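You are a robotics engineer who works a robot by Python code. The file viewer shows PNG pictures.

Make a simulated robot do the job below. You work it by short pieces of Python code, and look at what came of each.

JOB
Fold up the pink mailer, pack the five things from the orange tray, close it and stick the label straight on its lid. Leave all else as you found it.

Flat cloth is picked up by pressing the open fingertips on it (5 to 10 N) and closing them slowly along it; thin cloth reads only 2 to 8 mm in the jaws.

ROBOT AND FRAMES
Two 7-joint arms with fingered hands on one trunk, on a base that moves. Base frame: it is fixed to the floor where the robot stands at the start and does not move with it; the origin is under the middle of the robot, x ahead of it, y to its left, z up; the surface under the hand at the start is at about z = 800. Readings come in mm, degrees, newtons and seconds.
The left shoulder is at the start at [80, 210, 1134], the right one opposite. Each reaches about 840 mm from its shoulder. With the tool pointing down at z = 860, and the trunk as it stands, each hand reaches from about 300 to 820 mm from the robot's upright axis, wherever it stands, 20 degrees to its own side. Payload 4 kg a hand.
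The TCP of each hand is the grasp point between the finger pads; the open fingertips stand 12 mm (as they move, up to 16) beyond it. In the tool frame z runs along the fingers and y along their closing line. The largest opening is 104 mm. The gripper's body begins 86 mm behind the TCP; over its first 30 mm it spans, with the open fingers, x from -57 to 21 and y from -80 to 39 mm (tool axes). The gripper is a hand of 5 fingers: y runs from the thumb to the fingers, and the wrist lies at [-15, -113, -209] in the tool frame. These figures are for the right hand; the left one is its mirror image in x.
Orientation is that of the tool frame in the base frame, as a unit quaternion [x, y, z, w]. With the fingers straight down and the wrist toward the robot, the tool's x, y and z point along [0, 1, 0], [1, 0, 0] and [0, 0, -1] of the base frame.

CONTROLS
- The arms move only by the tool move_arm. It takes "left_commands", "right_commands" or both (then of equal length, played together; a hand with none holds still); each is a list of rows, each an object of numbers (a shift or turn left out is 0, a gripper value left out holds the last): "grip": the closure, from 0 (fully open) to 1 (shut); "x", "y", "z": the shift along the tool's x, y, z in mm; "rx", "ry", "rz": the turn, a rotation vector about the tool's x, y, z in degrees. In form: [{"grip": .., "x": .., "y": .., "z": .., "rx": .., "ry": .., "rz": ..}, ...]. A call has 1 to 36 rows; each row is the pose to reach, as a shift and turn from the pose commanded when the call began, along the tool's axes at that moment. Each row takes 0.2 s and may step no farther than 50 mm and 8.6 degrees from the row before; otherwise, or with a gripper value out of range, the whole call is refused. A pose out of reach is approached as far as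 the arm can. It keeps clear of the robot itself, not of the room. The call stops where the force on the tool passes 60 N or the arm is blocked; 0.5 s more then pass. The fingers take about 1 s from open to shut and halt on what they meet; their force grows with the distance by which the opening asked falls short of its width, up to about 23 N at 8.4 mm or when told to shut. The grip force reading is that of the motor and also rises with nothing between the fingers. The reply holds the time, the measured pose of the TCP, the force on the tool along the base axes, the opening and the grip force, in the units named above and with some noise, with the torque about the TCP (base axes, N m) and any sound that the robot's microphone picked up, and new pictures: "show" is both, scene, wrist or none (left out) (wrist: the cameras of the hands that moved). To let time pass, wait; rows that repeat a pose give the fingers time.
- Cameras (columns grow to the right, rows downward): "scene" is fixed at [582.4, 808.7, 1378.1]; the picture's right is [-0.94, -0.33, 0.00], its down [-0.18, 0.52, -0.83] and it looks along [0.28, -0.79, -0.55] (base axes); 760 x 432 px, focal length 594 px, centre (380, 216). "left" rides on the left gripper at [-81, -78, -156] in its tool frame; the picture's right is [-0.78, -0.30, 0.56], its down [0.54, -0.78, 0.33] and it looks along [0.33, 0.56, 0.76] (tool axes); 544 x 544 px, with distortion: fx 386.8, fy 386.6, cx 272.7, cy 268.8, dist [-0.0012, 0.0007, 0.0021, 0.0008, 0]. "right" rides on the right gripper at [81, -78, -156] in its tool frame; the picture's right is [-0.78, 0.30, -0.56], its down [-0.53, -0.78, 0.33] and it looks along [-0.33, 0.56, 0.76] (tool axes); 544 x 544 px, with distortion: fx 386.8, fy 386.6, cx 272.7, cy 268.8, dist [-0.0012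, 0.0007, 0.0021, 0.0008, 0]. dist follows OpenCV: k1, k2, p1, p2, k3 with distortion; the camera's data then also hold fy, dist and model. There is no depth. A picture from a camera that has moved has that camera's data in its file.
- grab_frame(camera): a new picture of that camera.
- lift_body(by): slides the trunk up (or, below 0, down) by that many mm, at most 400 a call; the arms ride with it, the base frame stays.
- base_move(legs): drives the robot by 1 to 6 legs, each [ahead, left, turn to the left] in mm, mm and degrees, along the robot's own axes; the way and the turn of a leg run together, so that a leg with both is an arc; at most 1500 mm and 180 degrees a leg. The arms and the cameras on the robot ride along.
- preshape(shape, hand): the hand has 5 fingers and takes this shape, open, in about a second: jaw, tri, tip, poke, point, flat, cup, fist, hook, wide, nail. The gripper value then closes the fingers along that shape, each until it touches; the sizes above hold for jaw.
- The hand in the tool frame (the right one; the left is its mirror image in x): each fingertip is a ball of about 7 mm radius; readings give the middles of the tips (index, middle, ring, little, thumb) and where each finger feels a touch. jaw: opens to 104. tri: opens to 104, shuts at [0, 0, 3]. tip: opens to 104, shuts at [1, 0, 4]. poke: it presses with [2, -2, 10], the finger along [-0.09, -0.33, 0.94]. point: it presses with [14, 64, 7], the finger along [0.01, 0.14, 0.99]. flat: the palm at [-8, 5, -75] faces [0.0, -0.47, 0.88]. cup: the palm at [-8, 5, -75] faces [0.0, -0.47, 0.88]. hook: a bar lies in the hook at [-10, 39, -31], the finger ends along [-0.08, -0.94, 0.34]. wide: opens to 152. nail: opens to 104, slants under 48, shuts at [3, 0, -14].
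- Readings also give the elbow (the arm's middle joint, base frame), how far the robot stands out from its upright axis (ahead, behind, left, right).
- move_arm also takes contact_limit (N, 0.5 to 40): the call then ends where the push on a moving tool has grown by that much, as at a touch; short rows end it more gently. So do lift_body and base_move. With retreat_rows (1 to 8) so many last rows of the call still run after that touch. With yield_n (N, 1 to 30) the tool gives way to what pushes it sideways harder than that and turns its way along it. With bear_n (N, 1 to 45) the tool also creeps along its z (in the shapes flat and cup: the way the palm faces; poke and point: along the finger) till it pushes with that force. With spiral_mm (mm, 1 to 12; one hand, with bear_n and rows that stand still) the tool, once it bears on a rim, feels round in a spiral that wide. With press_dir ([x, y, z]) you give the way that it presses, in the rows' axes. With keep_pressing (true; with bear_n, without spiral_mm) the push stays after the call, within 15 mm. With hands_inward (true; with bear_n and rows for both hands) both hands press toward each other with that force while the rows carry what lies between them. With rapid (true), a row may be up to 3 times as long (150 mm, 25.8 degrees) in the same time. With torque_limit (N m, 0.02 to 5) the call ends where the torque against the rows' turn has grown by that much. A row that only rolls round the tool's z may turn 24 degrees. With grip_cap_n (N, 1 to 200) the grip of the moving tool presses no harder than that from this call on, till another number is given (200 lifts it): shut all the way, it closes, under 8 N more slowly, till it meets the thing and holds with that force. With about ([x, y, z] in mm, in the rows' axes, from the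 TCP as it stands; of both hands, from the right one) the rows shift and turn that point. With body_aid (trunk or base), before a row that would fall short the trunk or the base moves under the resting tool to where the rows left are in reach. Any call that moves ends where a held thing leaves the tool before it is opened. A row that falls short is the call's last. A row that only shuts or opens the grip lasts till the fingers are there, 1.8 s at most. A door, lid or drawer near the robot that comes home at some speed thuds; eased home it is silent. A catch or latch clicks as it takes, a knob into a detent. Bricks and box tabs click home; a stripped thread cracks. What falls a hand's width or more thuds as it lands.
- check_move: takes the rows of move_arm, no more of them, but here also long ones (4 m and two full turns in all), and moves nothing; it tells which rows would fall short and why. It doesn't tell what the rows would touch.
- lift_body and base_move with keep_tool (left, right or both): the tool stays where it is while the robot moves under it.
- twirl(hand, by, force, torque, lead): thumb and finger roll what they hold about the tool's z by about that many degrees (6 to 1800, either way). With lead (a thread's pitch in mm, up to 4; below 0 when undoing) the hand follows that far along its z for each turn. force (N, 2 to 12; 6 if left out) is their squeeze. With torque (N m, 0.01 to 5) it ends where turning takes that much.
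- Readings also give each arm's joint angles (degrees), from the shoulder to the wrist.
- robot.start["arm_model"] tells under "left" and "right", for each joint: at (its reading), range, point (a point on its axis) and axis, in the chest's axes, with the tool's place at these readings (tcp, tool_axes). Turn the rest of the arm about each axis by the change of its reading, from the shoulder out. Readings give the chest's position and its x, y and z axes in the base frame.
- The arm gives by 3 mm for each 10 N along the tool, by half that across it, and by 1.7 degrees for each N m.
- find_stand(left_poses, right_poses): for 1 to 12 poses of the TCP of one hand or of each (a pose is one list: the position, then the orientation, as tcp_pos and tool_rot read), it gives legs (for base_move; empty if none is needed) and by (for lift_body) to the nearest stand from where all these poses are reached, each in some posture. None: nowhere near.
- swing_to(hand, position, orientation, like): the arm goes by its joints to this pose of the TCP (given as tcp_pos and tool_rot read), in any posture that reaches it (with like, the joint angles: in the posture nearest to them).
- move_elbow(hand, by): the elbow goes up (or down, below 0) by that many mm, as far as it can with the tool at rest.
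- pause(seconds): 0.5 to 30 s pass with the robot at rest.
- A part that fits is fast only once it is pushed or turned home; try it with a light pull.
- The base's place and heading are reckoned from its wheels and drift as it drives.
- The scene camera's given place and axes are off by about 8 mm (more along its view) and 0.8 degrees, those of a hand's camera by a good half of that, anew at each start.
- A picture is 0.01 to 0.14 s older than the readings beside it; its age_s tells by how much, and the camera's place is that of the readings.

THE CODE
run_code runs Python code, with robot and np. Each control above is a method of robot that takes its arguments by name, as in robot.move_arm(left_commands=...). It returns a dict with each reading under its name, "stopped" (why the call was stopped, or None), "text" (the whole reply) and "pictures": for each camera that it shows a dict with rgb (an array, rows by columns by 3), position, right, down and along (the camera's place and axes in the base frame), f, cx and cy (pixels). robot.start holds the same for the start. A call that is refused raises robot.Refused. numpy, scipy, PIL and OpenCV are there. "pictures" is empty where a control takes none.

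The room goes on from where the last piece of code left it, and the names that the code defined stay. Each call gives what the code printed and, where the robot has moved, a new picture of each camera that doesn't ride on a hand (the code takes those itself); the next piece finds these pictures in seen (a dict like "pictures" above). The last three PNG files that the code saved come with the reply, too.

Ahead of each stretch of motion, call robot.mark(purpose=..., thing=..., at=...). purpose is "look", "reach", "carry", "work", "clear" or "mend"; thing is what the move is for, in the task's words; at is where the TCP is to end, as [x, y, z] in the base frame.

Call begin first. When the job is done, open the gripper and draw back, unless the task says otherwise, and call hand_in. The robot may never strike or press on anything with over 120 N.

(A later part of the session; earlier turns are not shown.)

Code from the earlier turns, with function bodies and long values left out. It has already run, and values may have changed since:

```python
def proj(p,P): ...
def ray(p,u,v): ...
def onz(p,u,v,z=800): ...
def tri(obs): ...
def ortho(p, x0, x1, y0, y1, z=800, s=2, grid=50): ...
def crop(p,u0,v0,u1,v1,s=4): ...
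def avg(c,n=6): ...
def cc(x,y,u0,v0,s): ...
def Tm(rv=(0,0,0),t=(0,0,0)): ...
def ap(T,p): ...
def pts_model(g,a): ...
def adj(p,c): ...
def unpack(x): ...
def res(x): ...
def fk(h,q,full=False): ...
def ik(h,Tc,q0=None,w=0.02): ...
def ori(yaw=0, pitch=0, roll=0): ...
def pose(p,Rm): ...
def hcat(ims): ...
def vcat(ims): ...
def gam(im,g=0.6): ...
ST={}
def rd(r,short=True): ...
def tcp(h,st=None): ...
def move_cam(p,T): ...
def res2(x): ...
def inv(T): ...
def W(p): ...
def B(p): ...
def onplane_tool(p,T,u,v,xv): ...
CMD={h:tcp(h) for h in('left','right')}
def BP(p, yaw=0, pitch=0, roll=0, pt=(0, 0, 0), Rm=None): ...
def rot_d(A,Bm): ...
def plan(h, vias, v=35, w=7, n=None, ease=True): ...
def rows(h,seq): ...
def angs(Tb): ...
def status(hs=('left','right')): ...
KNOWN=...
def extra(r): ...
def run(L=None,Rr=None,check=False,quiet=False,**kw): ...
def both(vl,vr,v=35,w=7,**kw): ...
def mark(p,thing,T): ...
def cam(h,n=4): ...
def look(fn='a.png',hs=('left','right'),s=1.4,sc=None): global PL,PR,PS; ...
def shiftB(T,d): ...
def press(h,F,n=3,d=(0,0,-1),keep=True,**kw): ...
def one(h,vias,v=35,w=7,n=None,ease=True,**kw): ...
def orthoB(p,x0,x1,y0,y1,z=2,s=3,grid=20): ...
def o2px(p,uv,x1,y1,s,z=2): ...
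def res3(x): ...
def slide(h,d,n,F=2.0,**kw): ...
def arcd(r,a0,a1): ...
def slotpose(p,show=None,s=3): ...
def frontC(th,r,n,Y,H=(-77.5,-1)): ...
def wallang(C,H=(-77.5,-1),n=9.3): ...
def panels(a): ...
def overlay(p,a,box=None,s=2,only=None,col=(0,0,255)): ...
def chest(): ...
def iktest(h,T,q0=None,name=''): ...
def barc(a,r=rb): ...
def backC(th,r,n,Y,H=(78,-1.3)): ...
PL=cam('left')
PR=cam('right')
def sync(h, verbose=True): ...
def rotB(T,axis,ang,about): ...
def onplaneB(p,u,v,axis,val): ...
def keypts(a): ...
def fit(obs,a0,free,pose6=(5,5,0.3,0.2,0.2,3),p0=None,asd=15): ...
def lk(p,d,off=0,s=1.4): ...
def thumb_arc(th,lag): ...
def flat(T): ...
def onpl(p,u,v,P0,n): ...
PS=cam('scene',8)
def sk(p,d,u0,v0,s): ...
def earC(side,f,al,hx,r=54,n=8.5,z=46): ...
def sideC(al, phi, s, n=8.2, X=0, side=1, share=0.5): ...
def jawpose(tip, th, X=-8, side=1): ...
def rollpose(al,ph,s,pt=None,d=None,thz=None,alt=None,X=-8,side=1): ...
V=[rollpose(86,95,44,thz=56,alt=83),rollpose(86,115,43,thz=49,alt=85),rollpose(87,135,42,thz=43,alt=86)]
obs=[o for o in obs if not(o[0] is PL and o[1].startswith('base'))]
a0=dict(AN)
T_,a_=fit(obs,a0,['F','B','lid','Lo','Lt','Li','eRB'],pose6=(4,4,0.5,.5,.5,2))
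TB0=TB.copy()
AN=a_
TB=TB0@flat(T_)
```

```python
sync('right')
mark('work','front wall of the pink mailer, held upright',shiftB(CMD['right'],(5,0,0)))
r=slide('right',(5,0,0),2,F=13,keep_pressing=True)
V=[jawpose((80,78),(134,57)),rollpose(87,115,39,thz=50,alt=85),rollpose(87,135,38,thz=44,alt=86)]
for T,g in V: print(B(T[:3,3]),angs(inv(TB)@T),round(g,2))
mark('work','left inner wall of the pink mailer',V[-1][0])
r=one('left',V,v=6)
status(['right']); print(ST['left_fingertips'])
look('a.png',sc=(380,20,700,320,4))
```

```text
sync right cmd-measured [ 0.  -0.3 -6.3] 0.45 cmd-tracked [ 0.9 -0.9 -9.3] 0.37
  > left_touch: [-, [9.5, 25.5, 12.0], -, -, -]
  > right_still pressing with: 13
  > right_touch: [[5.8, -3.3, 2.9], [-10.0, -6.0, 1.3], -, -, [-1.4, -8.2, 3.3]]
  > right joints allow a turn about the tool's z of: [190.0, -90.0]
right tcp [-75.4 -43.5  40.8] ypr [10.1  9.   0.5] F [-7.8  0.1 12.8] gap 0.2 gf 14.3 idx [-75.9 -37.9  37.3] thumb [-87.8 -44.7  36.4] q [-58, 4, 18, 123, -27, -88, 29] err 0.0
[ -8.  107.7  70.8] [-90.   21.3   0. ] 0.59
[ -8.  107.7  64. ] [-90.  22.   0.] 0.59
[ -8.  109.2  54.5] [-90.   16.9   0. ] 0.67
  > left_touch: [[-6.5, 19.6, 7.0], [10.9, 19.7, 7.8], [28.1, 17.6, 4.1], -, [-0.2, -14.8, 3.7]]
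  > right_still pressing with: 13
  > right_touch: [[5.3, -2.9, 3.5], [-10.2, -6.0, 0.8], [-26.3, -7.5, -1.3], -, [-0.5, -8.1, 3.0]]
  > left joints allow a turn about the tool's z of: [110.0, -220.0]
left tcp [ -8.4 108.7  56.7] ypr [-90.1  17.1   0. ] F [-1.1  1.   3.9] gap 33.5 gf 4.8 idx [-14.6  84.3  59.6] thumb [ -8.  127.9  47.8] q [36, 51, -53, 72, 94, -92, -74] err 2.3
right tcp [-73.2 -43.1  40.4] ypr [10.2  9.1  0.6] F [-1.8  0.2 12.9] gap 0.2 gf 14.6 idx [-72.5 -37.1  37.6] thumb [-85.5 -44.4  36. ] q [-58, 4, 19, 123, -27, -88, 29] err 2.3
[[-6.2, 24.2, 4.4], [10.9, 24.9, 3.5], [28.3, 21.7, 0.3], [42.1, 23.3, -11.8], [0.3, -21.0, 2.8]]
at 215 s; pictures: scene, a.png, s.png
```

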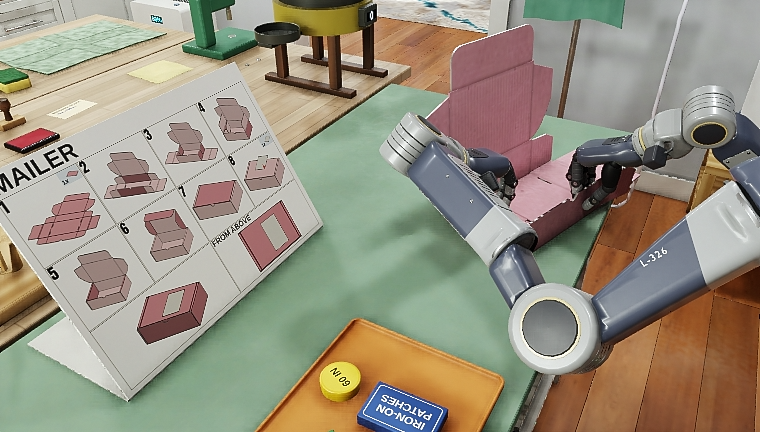

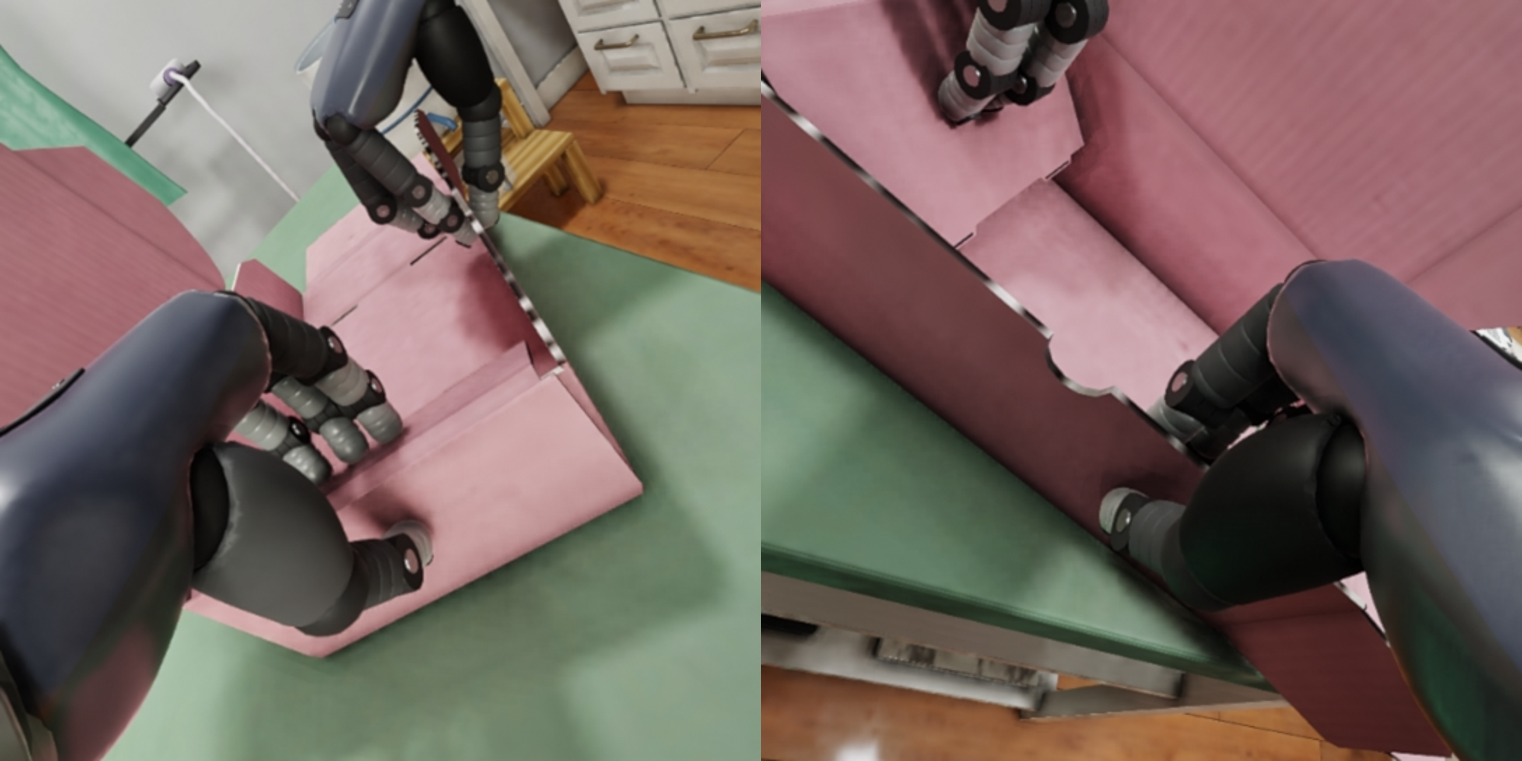

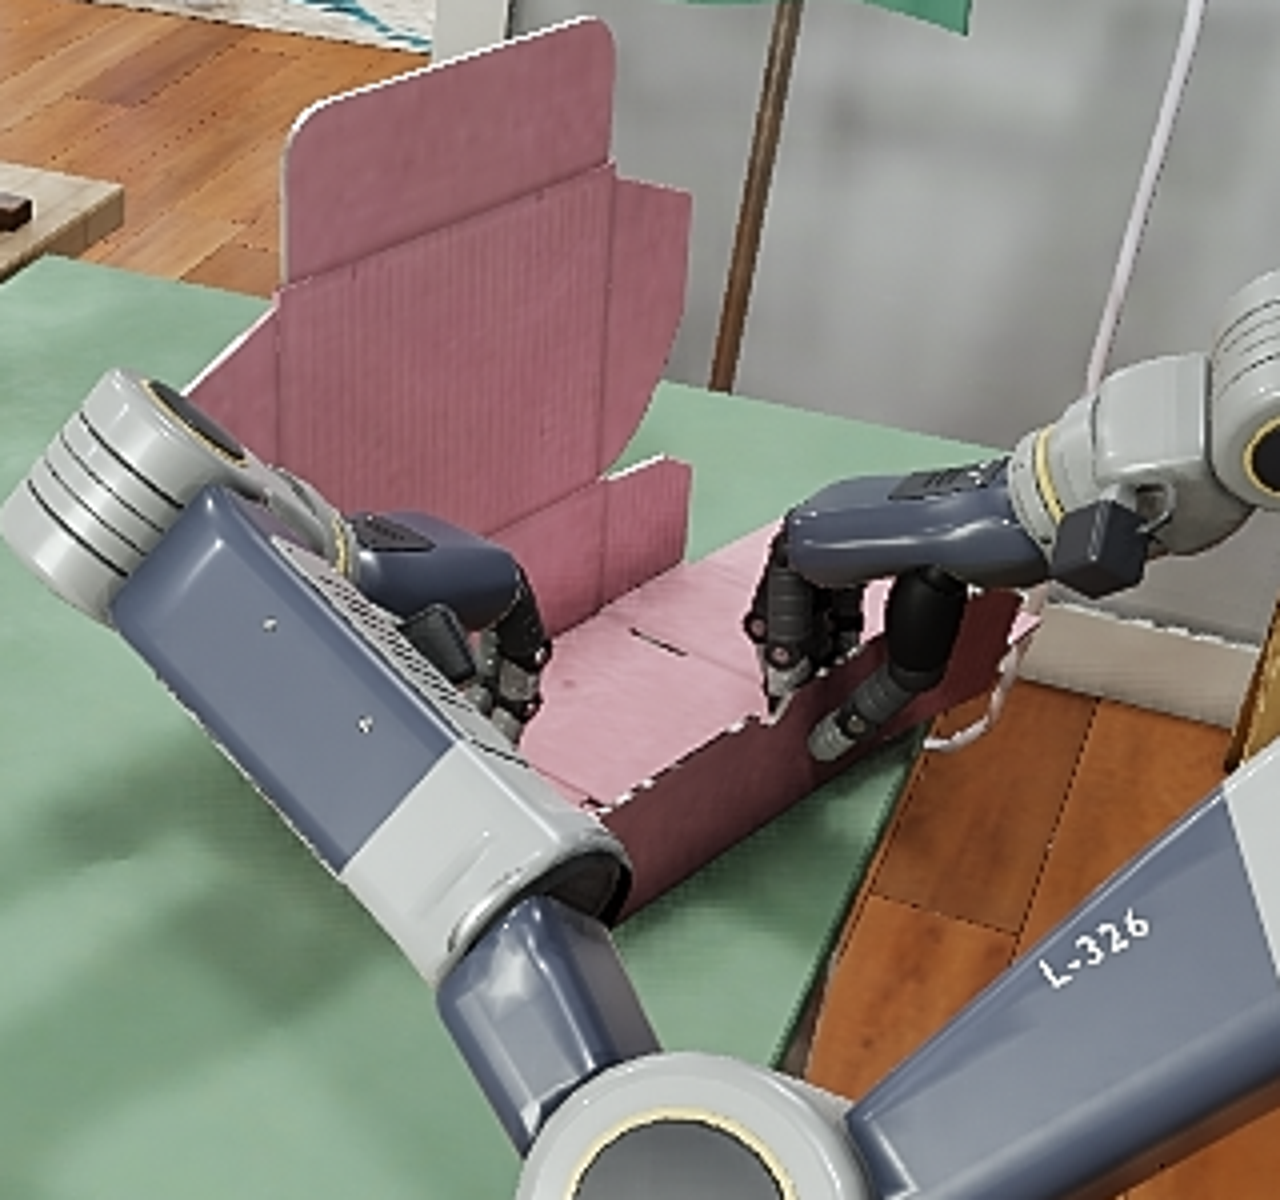

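```python
V=[jawpose((93,45),(129.5,40)),jawpose((101,38),(129,36)),jawpose((106,33),(128.5,33))]
V.append((BP((-8,117.3,34),-90,0),1.0))
for T,g in V: print(B(T[:3,3]),angs(inv(TB)@T),round(g,2))
mark('work','left inner wall of the pink mailer, tabs into slots',V[-1][0])
r=one('left',V,v=6,grip_cap_n=16)
status(['right']); print(ST['left_fingertips'])
look('a.png',sc=(380,20,700,320,4)); gam(crop(PR,0,0,220,220,5)).save('b.png')
```

```text
[ -8.  111.2  45.8] [-90.    7.8   0. ] 0.79
[ -8.  114.7  40.3] [-90.    4.1   0. ] 0.87
[ -8.  116.8  36.3] [-90.  -0.   0.] 0.93
[ -8.  117.3  34. ] [-90.  -0.   0.] 1.0
  > left_touch: [[-5.3, 14.1, 5.0], [10.9, 14.1, 5.5], [27.8, 13.5, 2.7], -, [-0.6, -8.4, 1.1]]
  > right_still pressing with: 13
  > right_touch: [[5.8, -2.6, 2.8], [-9.2, -4.8, 2.1], [-27.6, -7.7, -0.6], -, [-0.4, -7.2, 3.4]]
  > left joints allow a turn about the tool's z of: [120.0, -140.0]
left tcp [ -9.  114.4  37.2] ypr [-89.9  -0.1  -0. ] F [-0.  -1.2  3.9] gap 25.8 gf 12.4 idx [-14.8  95.   34.7] thumb [-10.2 129.5  35.6] q [34, 56, -61, 76, 83, -91, -66] err 4.4
right tcp [-73.  -43.5  40.5] ypr [10.2  9.1  0.6] F [-1.7  0.8 13.6] gap 0.1 gf 13.8 idx [-72.7 -37.5  36.9] thumb [-84.7 -44.9  35.9] q [-58, 4, 19, 123, -27, -87, 29] err 2.4
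[[-5.8, 19.4, 2.5], [11.0, 20.5, 3.3], [27.4, 19.5, -0.4], [43.1, 17.9, -12.1], [-1.2, -15.1, 1.6]]
at 217 s; pictures: scene, a.png, s.png, b.png
```

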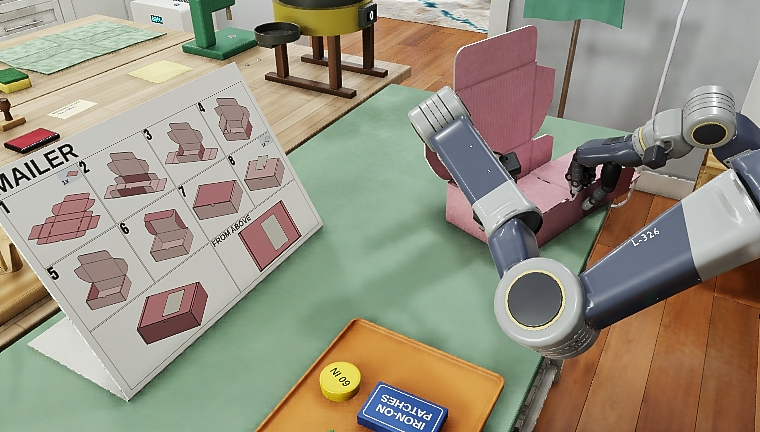

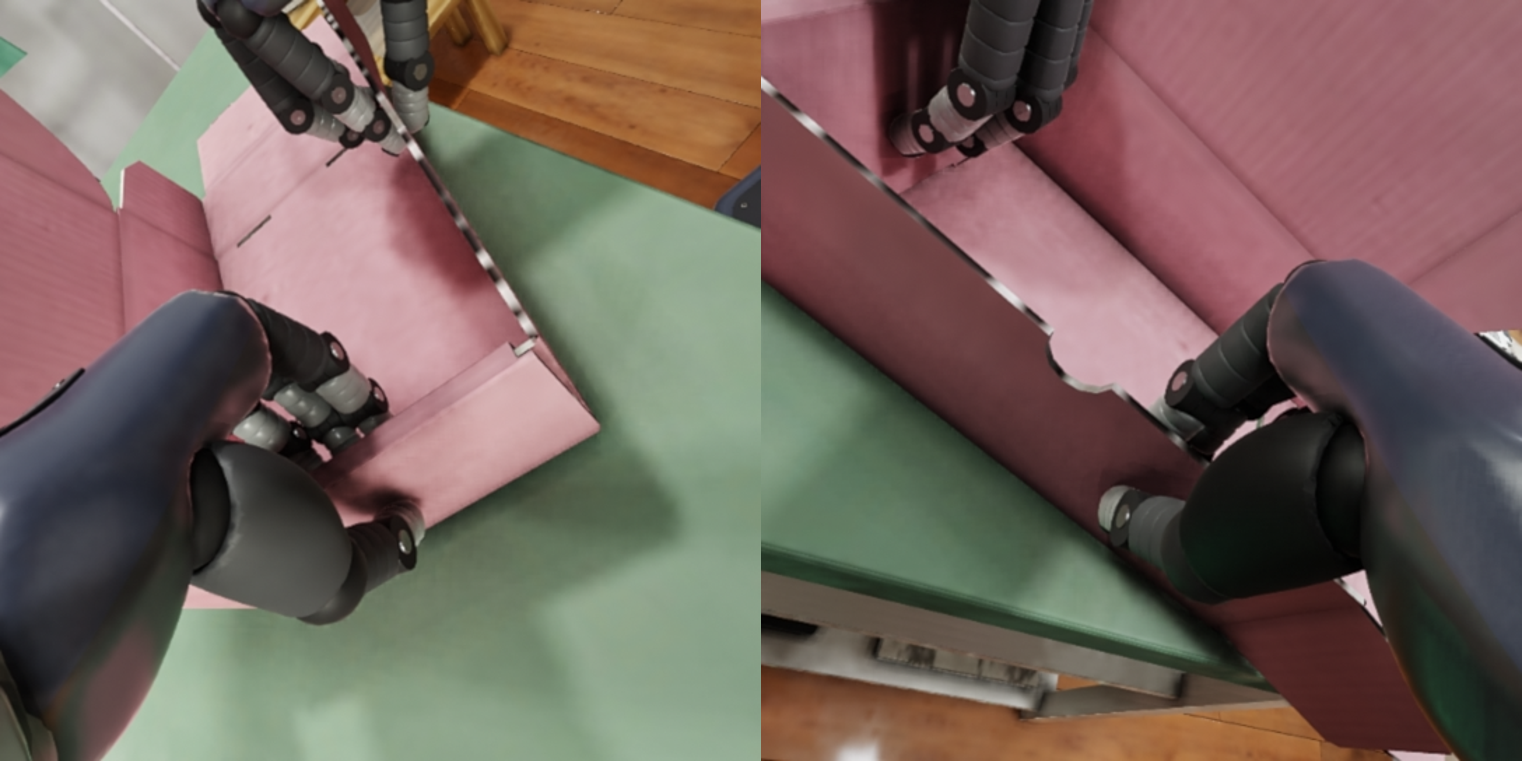

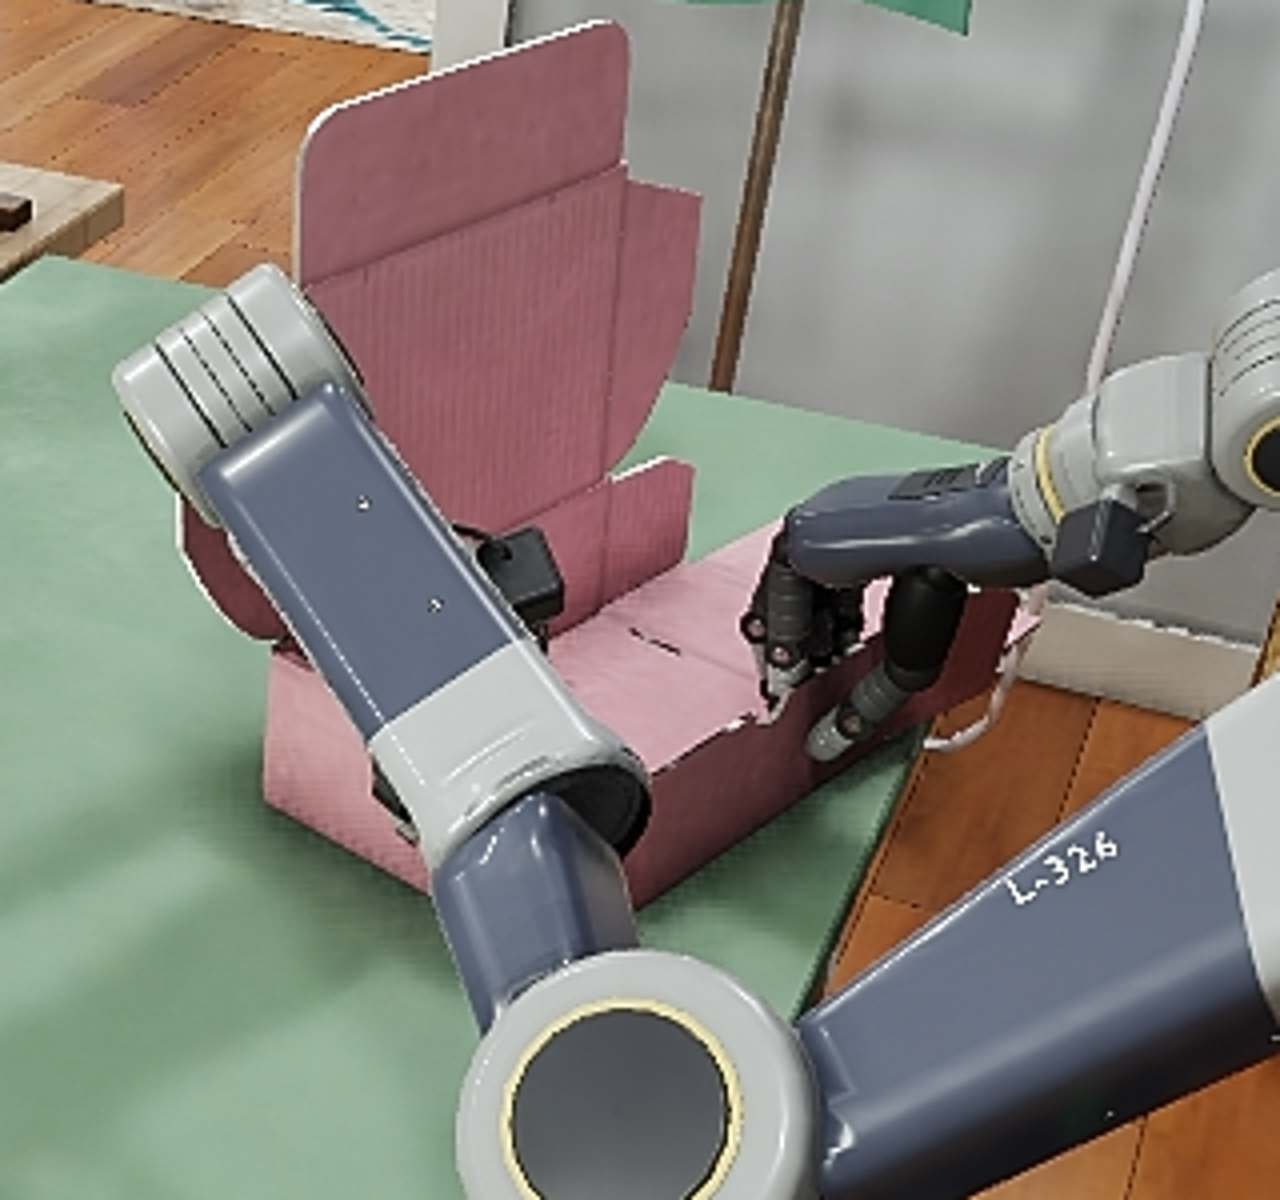

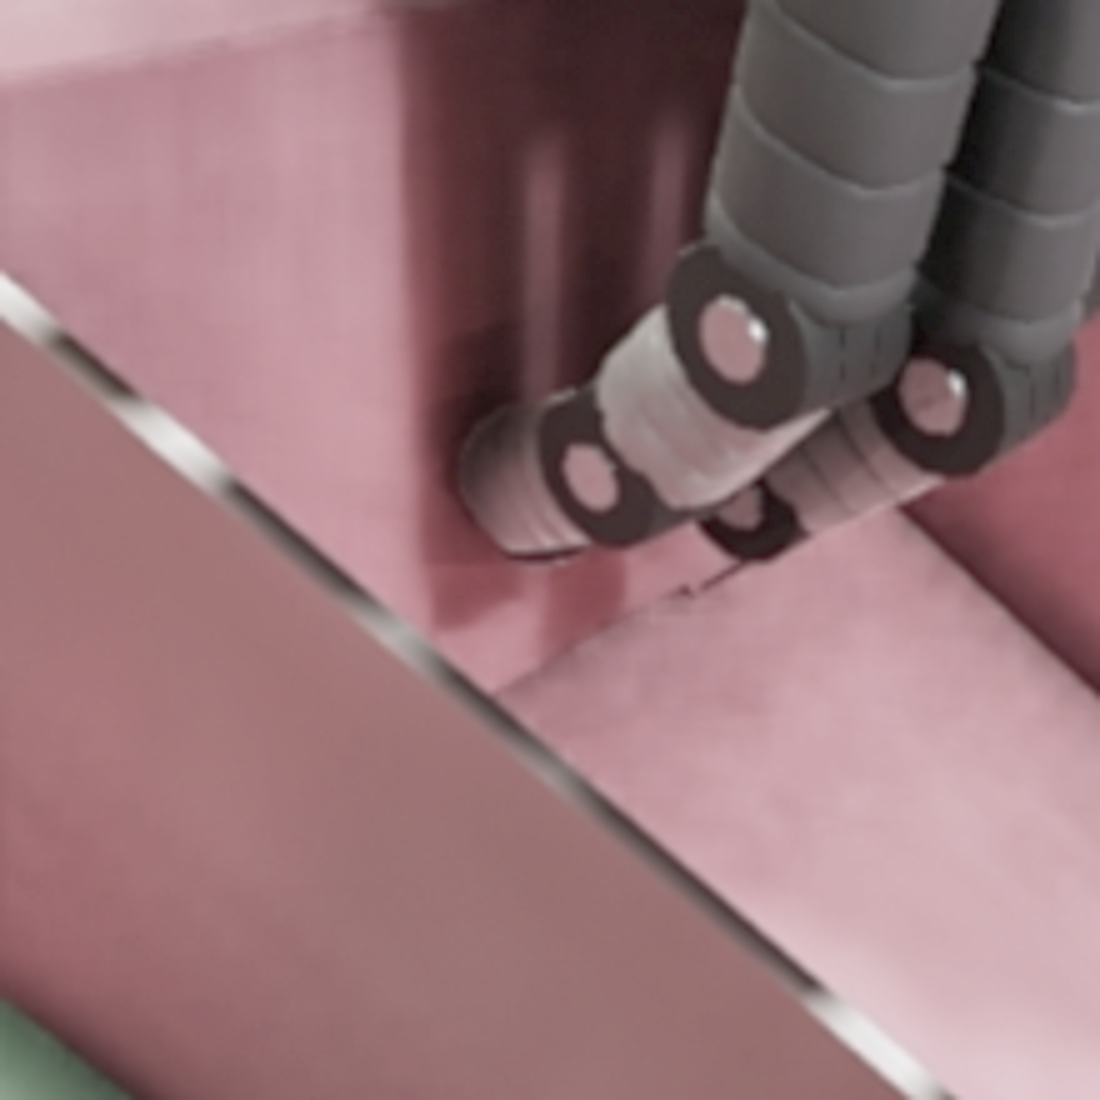

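```python
T=BP((-8,117.3,36.5),-90,0)
mark('work','left inner wall of the pink mailer, tabs into slots',T)
r=run([(T,1.0)]*4,None,grip_cap_n=200)
status(['right']); print(ST['left_fingertips'])
look('a.png'); gam(crop(PR,0,0,220,220,5)).save('b.png')
```

```text
> left_mean force: [-1.3, -1.96, 1.33]
  > left_touch: [[-5.6, 13.6, 4.5], [11.4, 13.9, 5.4], [27.8, 12.2, 1.3], -, [-0.2, -7.9, 2.2]]
  > right_mean force: [-1.78, 1.92, 12.95]
  > right_still pressing with: 13
  > right_touch: [[4.0, -2.6, 3.3], [-8.5, -4.6, 2.3], [-27.4, -7.1, -1.0], -, [-1.0, -7.1, 3.5]]
  > left joints allow a turn about the tool's z of: [120.0, -140.0]
left tcp [ -7.7 115.2  37. ] ypr [-90.    0.   -0.1] F [-0.6 -2.   2. ] gap 18.6 gf 22.9 idx [-14.1  97.8  33.3] thumb [ -9.2 127.6  34.5] q [34, 56, -60, 76, 83, -91, -66] err 2.2
right tcp [-73.2 -43.   40.4] ypr [10.3  9.1  0.6] F [-2.6  1.1 12.4] gap 0.1 gf 14.1 idx [-72.4 -38.3  36.8] thumb [-84.8 -44.4  35.8] q [-58, 4, 19, 123, -27, -87, 29] err 2.3
[[-6.4, 17.4, 3.7], [10.8, 18.1, 3.8], [26.4, 17.2, 0.0], [44.0, 14.1, -11.4], [-1.5, -12.4, 2.5]]
at 218 s; pictures: scene, a.png, b.png
```

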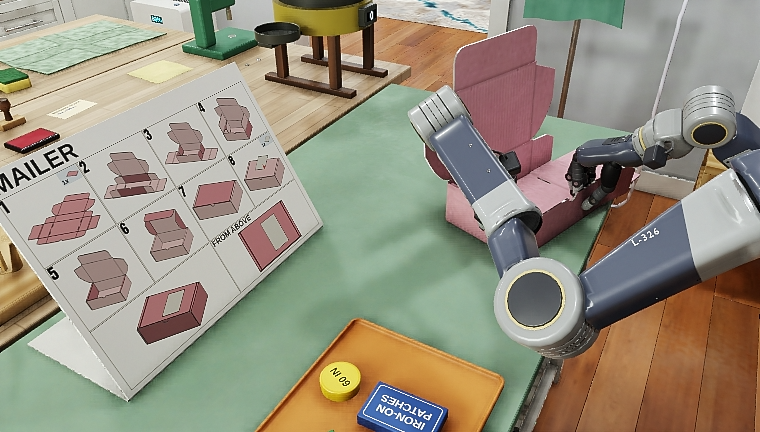

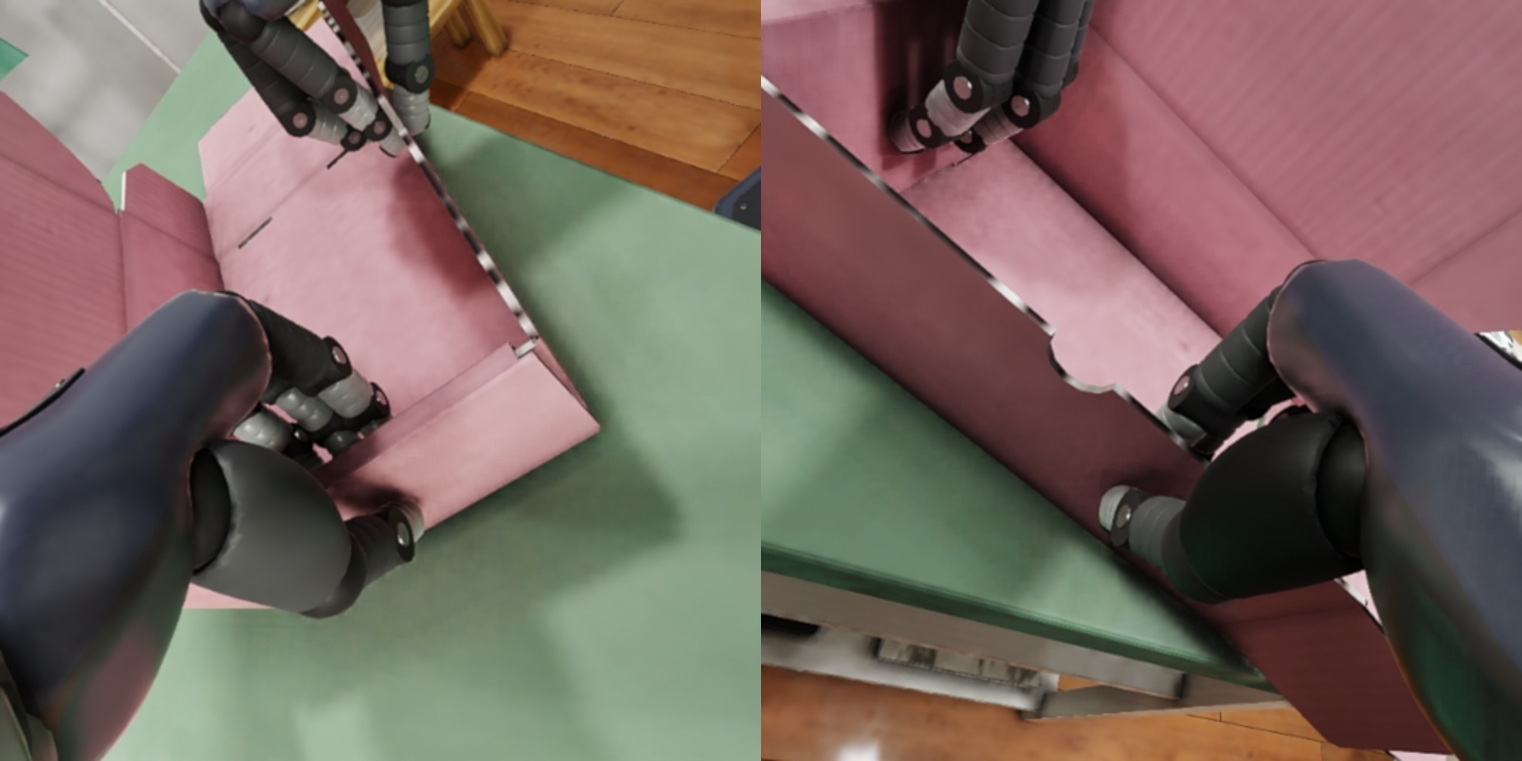

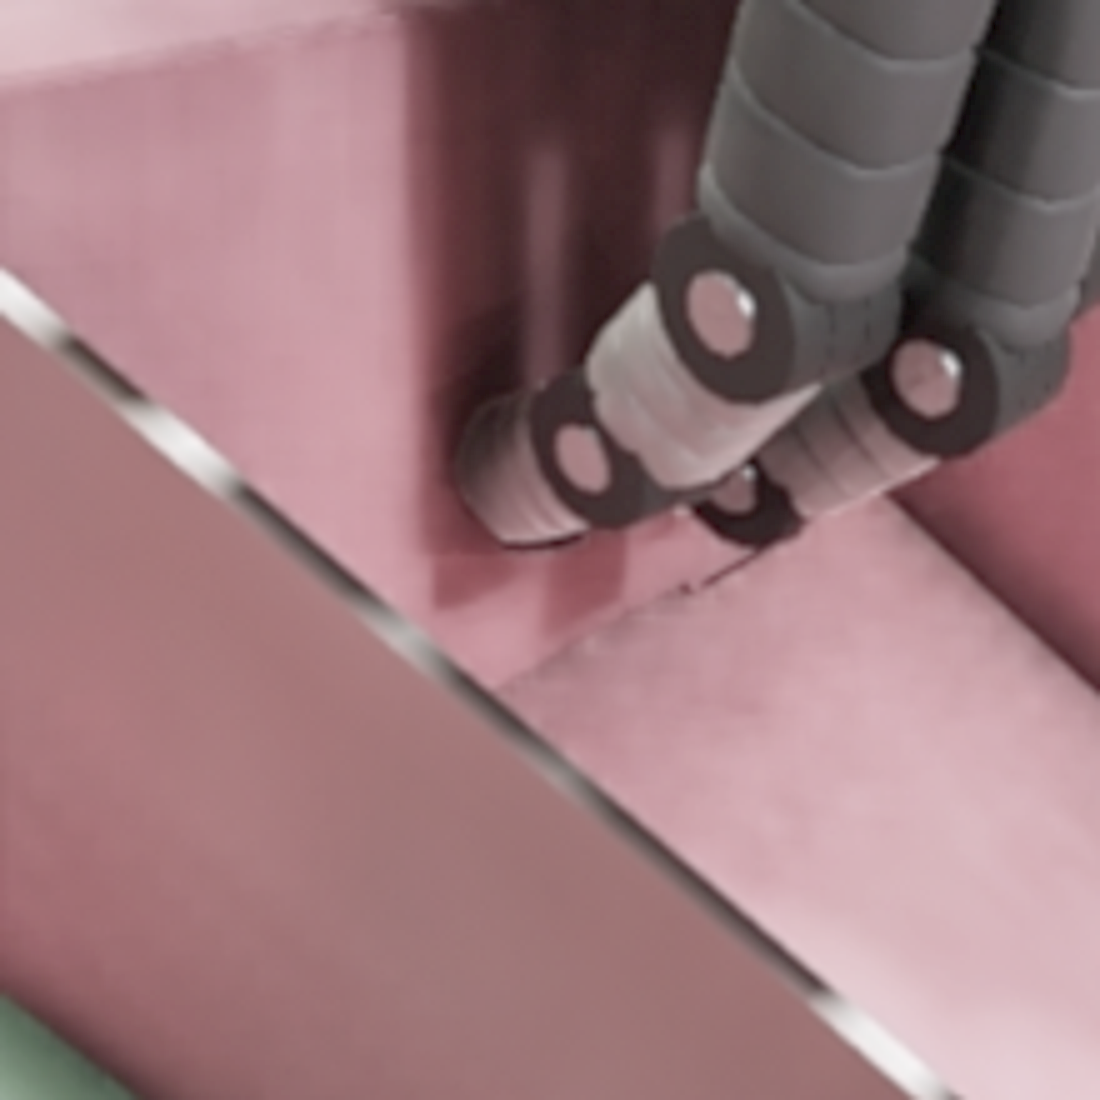

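```python
print(onplaneB(PR,700/5,588/5,2,2.3),onplaneB(PR,500/5,688/5,2,5))
T=BP((-8,117.3,34),-90,12,0,(0,0,3))
mark('work','left inner wall of the pink mailer, tabs into slots',T)
s=plan('left',[T],n=4,ease=False); r=run(s+[s[-1]],None)
status(['right']); print(ST['left_fingertips'])
look('a.png'); gam(crop(PR,0,0,220,220,5)).save('b.png')
```

```text
[26.7 91.5  2.3] [-14.   91.3   5. ]
  > left_touch: [[-5.1, 6.8, 2.1], [11.0, 6.9, 2.1], [27.2, 6.9, -1.8], [43.3, 8.8, -12.8], [-0.1, -2.9, 1.6]]
  > right_still pressing with: 13
  > right_touch: [[3.2, -2.8, 3.4], [-8.8, -4.1, 2.6], [-25.9, -8.0, -2.0], -, [-3.0, -6.4, 3.4]]
  > left joints allow a turn about the tool's z of: [110.0, -150.0]
left tcp [ -7.4 116.8  37.8] ypr [-90.2  11.8   0.2] F [0.5 3.4 0.1] gap 12.9 gf 22.9 idx [-14.5 105.2  37.2] thumb [ -8.2 124.   35.1] q [36, 52, -56, 72, 90, -92, -74] err 1.5
right tcp [-72.8 -43.1  40.1] ypr [10.3  9.1  0.5] F [-2.  -0.7 12.3] gap 0.1 gf 13.8 idx [-72.1 -39.2  36.9] thumb [-83.6 -46.   35.1] q [-58, 4, 19, 123, -27, -87, 29] err 2.8
[[-7.0, 11.3, 3.0], [10.4, 12.3, 3.5], [27.4, 13.0, -0.4], [44.0, 14.1, -11.4], [-0.8, -7.6, 1.2]]
at 220 s; pictures: scene, a.png, b.png
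```

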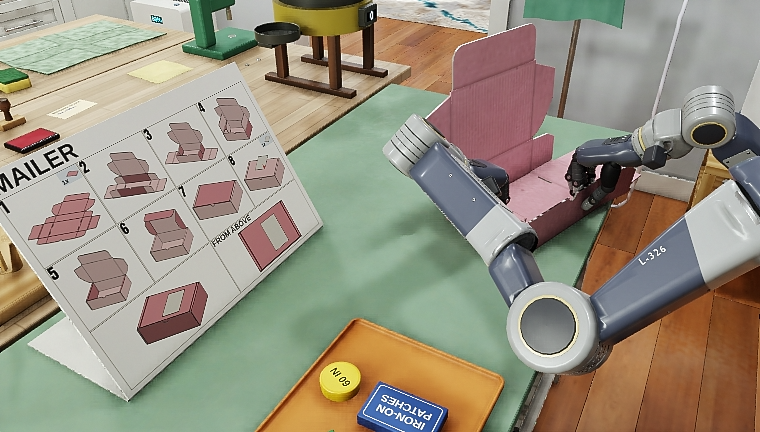

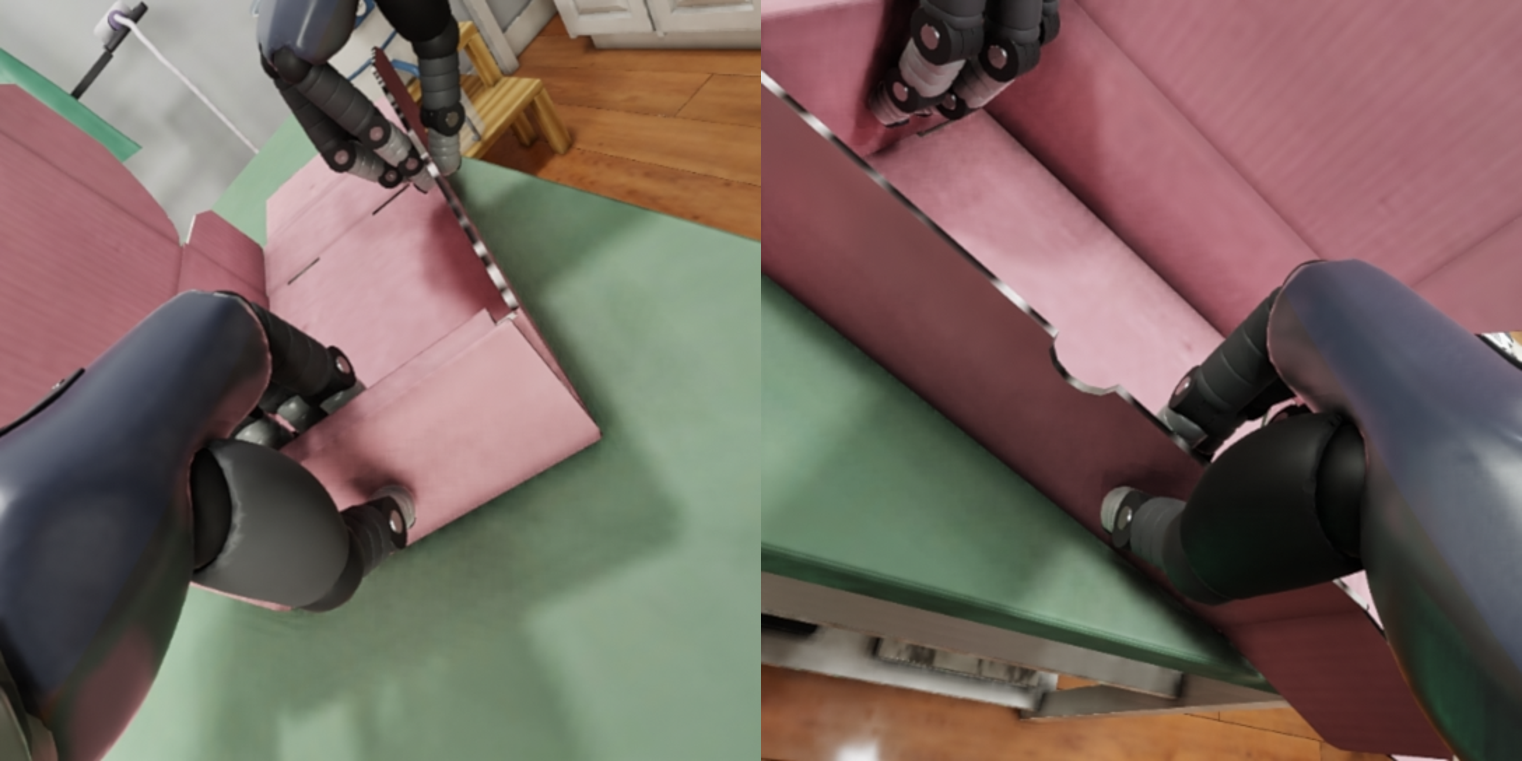

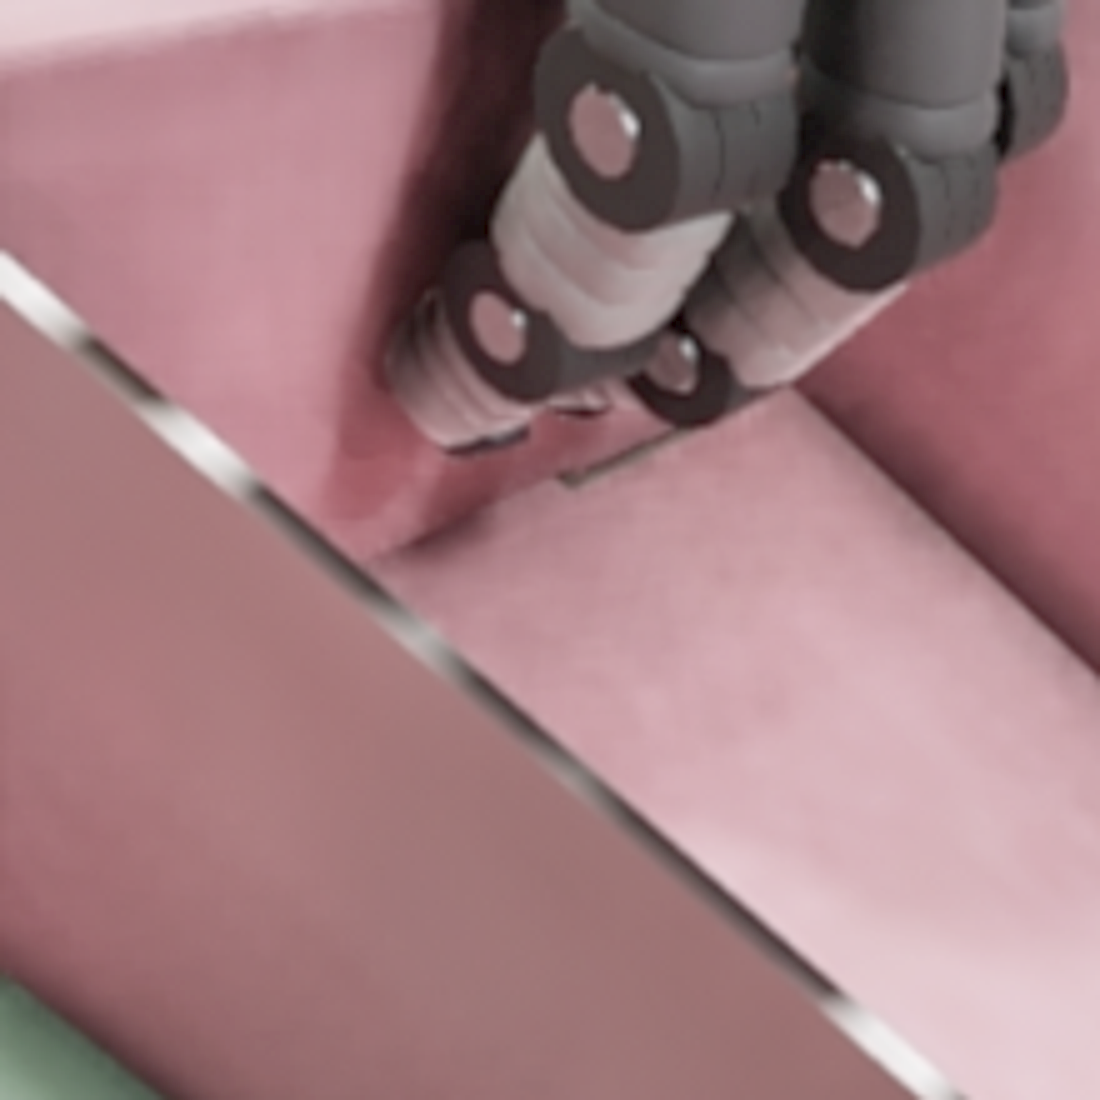

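```python
print(KNOWN); print([l for l in r['text'].split('\n') if 'sound' in l.lower() or 'click' in l.lower()])
T=BP((-8,116.5,32.5),-90,-3,0,(0,0,3))
mark('work','left inner wall of the pink mailer, tabs into slots',T)
s=plan('left',[T],n=4,ease=False); r=run(s+[s[-1]],None)
print([l for l in r['text'].split('\n') if 'sound' in l.lower() or 'click' in l.lower()])
status(['right']); print(ST['left_fingertips'])
look('a.png'); gam(crop(PR,0,0,220,220,5)).save('b.png')
```

```text
('time', 'left_tcp', 'right_tcp', 'left_tool', 'right_tool', 'left_force:', 'right_force:', 'left_ft', 'right_ft', 'left_finger_gap', 'right_finger_gap', 'left_grasp', 'right_grasp', 'left_shape', 'right_shape', 'left_fingertips', 'right_fingertips', 'left_joint', 'right_joint', 'left_elbow', 'right_elbow', 'trunk travel', 'robot x', 'stands out', 'chest')
[]
  > left_touch: [[-6.8, 6.7, 2.8], [10.8, 5.8, 3.0], [27.4, 6.2, -1.0], [43.2, 4.9, -12.5], [0.0, -4.1, 1.7]]
  > right_still pressing with: 13
  > right_touch: [[4.9, -3.1, 3.3], [-8.9, -5.0, 1.6], [-26.3, -7.9, -1.5], -, [-0.7, -7.4, 3.5]]
  > left joints allow a turn about the tool's z of: [120.0, -140.0]
left tcp [ -7.2 116.   36.4] ypr [-89.8  -2.6   0.1] F [1.6 2.8 1. ] gap 11.4 gf 22.4 idx [-13.8 106.1  33.2] thumb [ -7.4 124.6  36. ] q [33, 57, -62, 77, 81, -91, -64] err 1.2
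[]
right tcp [-73.7 -45.2  39.9] ypr [10.   9.   0.4] F [-2.1 -2.3 13. ] gap 0.1 gf 14.3 idx [-73.7 -38.6  35.7] thumb [-84.9 -47.1  35. ] q [-58, 4, 19, 123, -27, -87, 29] err 2.7
[[-6.6, 10.0, 2.7], [10.8, 10.6, 1.4], [27.1, 12.1, -1.9], [42.8, 9.6, -14.0], [-0.2, -8.6, 0.8]]
at 221 s; pictures: scene, a.png, b.png
```

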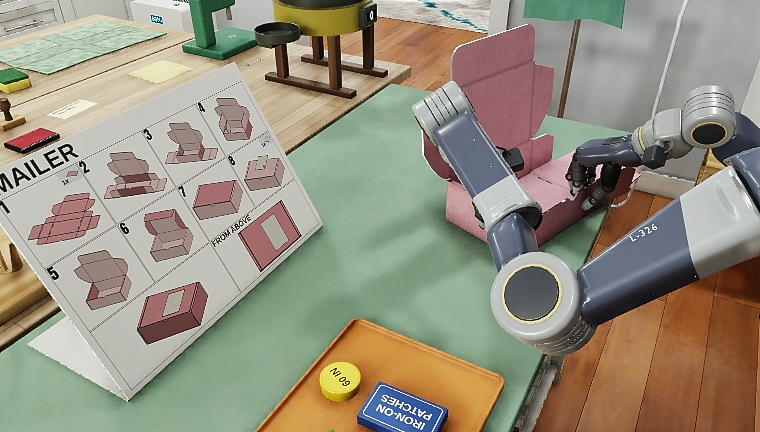

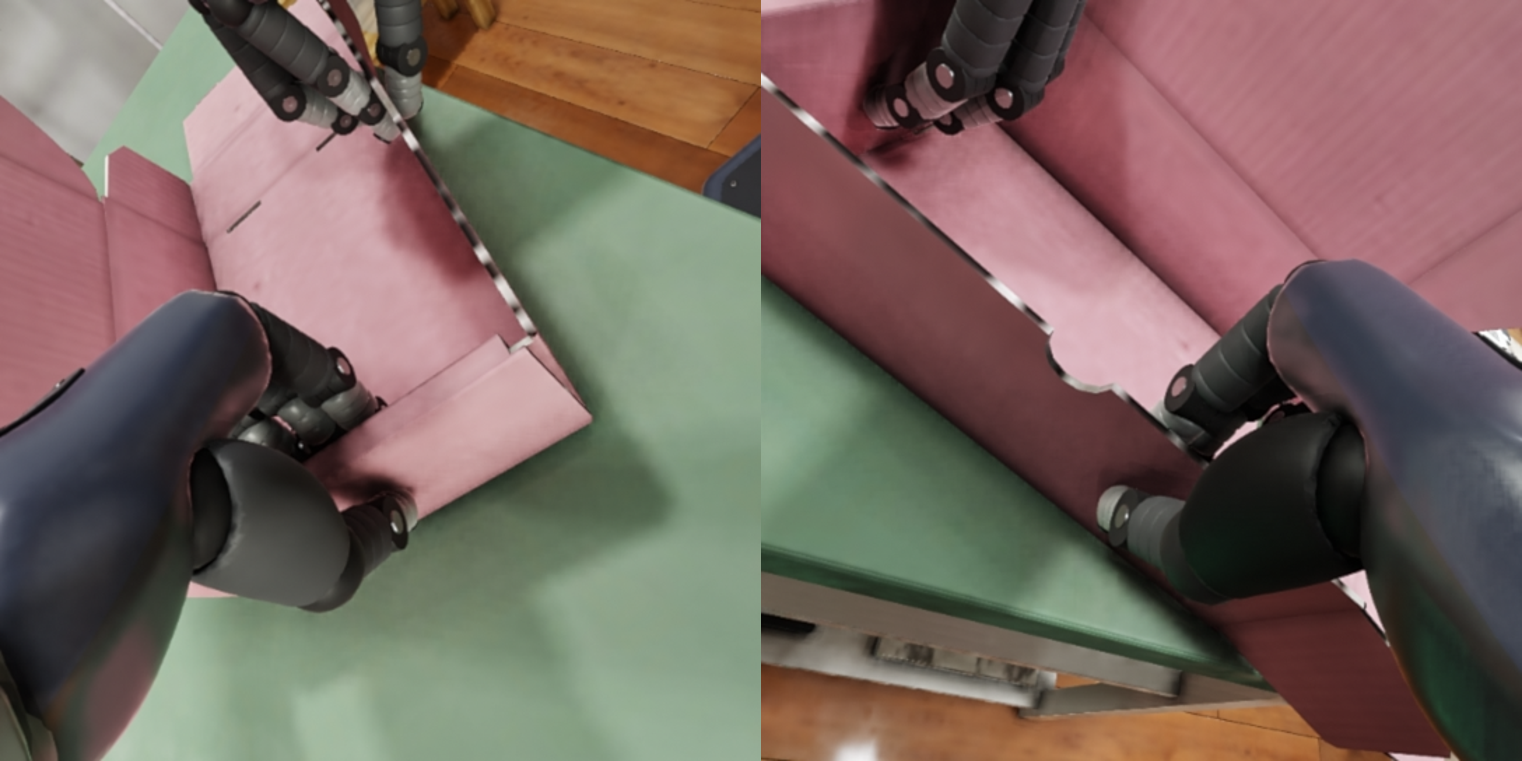

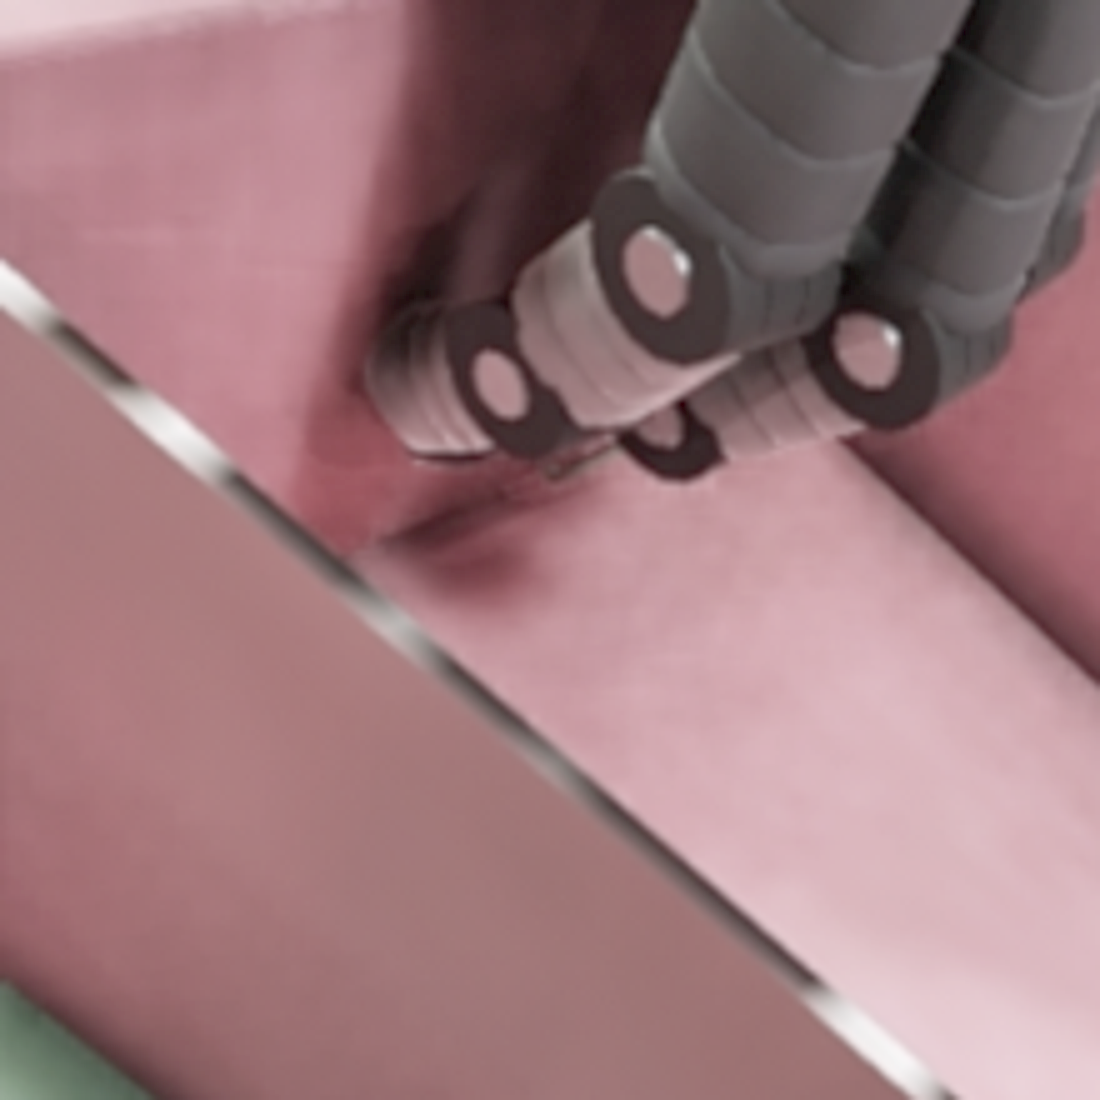

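```python
T=BP((-7.5,117,32.5),-90,-9,0,(0,0,3))
mark('work','left inner wall of the pink mailer, top down',T)
s=plan('left',[T],n=3,ease=False); dt=CMD['left'][:3,:3].T@np.array([0,0,-1.])
r=run(s+[s[-1]]*3,None,bear_n=16,press_dir=dt.tolist(),keep_pressing=True)
status(['right']); print(ST['left_fingertips'])
look('a.png'); hcat([gam(crop(PR,0,0,200,200,4)),gam(crop(PL,270,180,470,380,4))]).save('b.png')
```

```text
> left_mean force: [1.37, 2.41, 15.73]
  > left_still pressing with: 16
  > left_touch: [[-5.9, 6.1, 3.5], [9.4, 5.6, 1.3], -, -, [-0.1, -4.0, 0.5]]
  > right_mean force: [-1.39, -0.87, 12.56]
  > right_still pressing with: 13
  > right_touch: [[5.2, -4.1, 3.4], [-8.5, -5.5, 3.1], [-26.1, -7.9, -0.7], -, [0.0, -7.3, 3.3]]
  > left joints allow a turn about the tool's z of: [120.0, -130.0]
  > heard: click, click
left tcp [ -6.3 115.7  34.3] ypr [-90.1  -8.5   0.1] F [ 0.   3.6 16.8] gap 11.8 gf 22.8 idx [-12.1 105.7  30.9] thumb [ -7.5 124.7  34.5] q [31, 59, -64, 77, 78, -92, -61] err 0.0
right tcp [-74.  -45.3  39.9] ypr [10.   9.1  0.4] F [-1.  -1.4 12.2] gap 0.1 gf 14.4 idx [-74.  -38.6  35.7] thumb [-85.1 -47.2  34.9] q [-58, 4, 19, 123, -27, -87, 29] err 2.5
[[-5.7, 10.4, 1.9], [10.0, 10.4, 2.0], [27.3, 11.5, -0.7], [42.1, 9.7, -13.2], [-1.2, -8.9, 1.1]]
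at 222 s; pictures: scene, a.png, b.png
```

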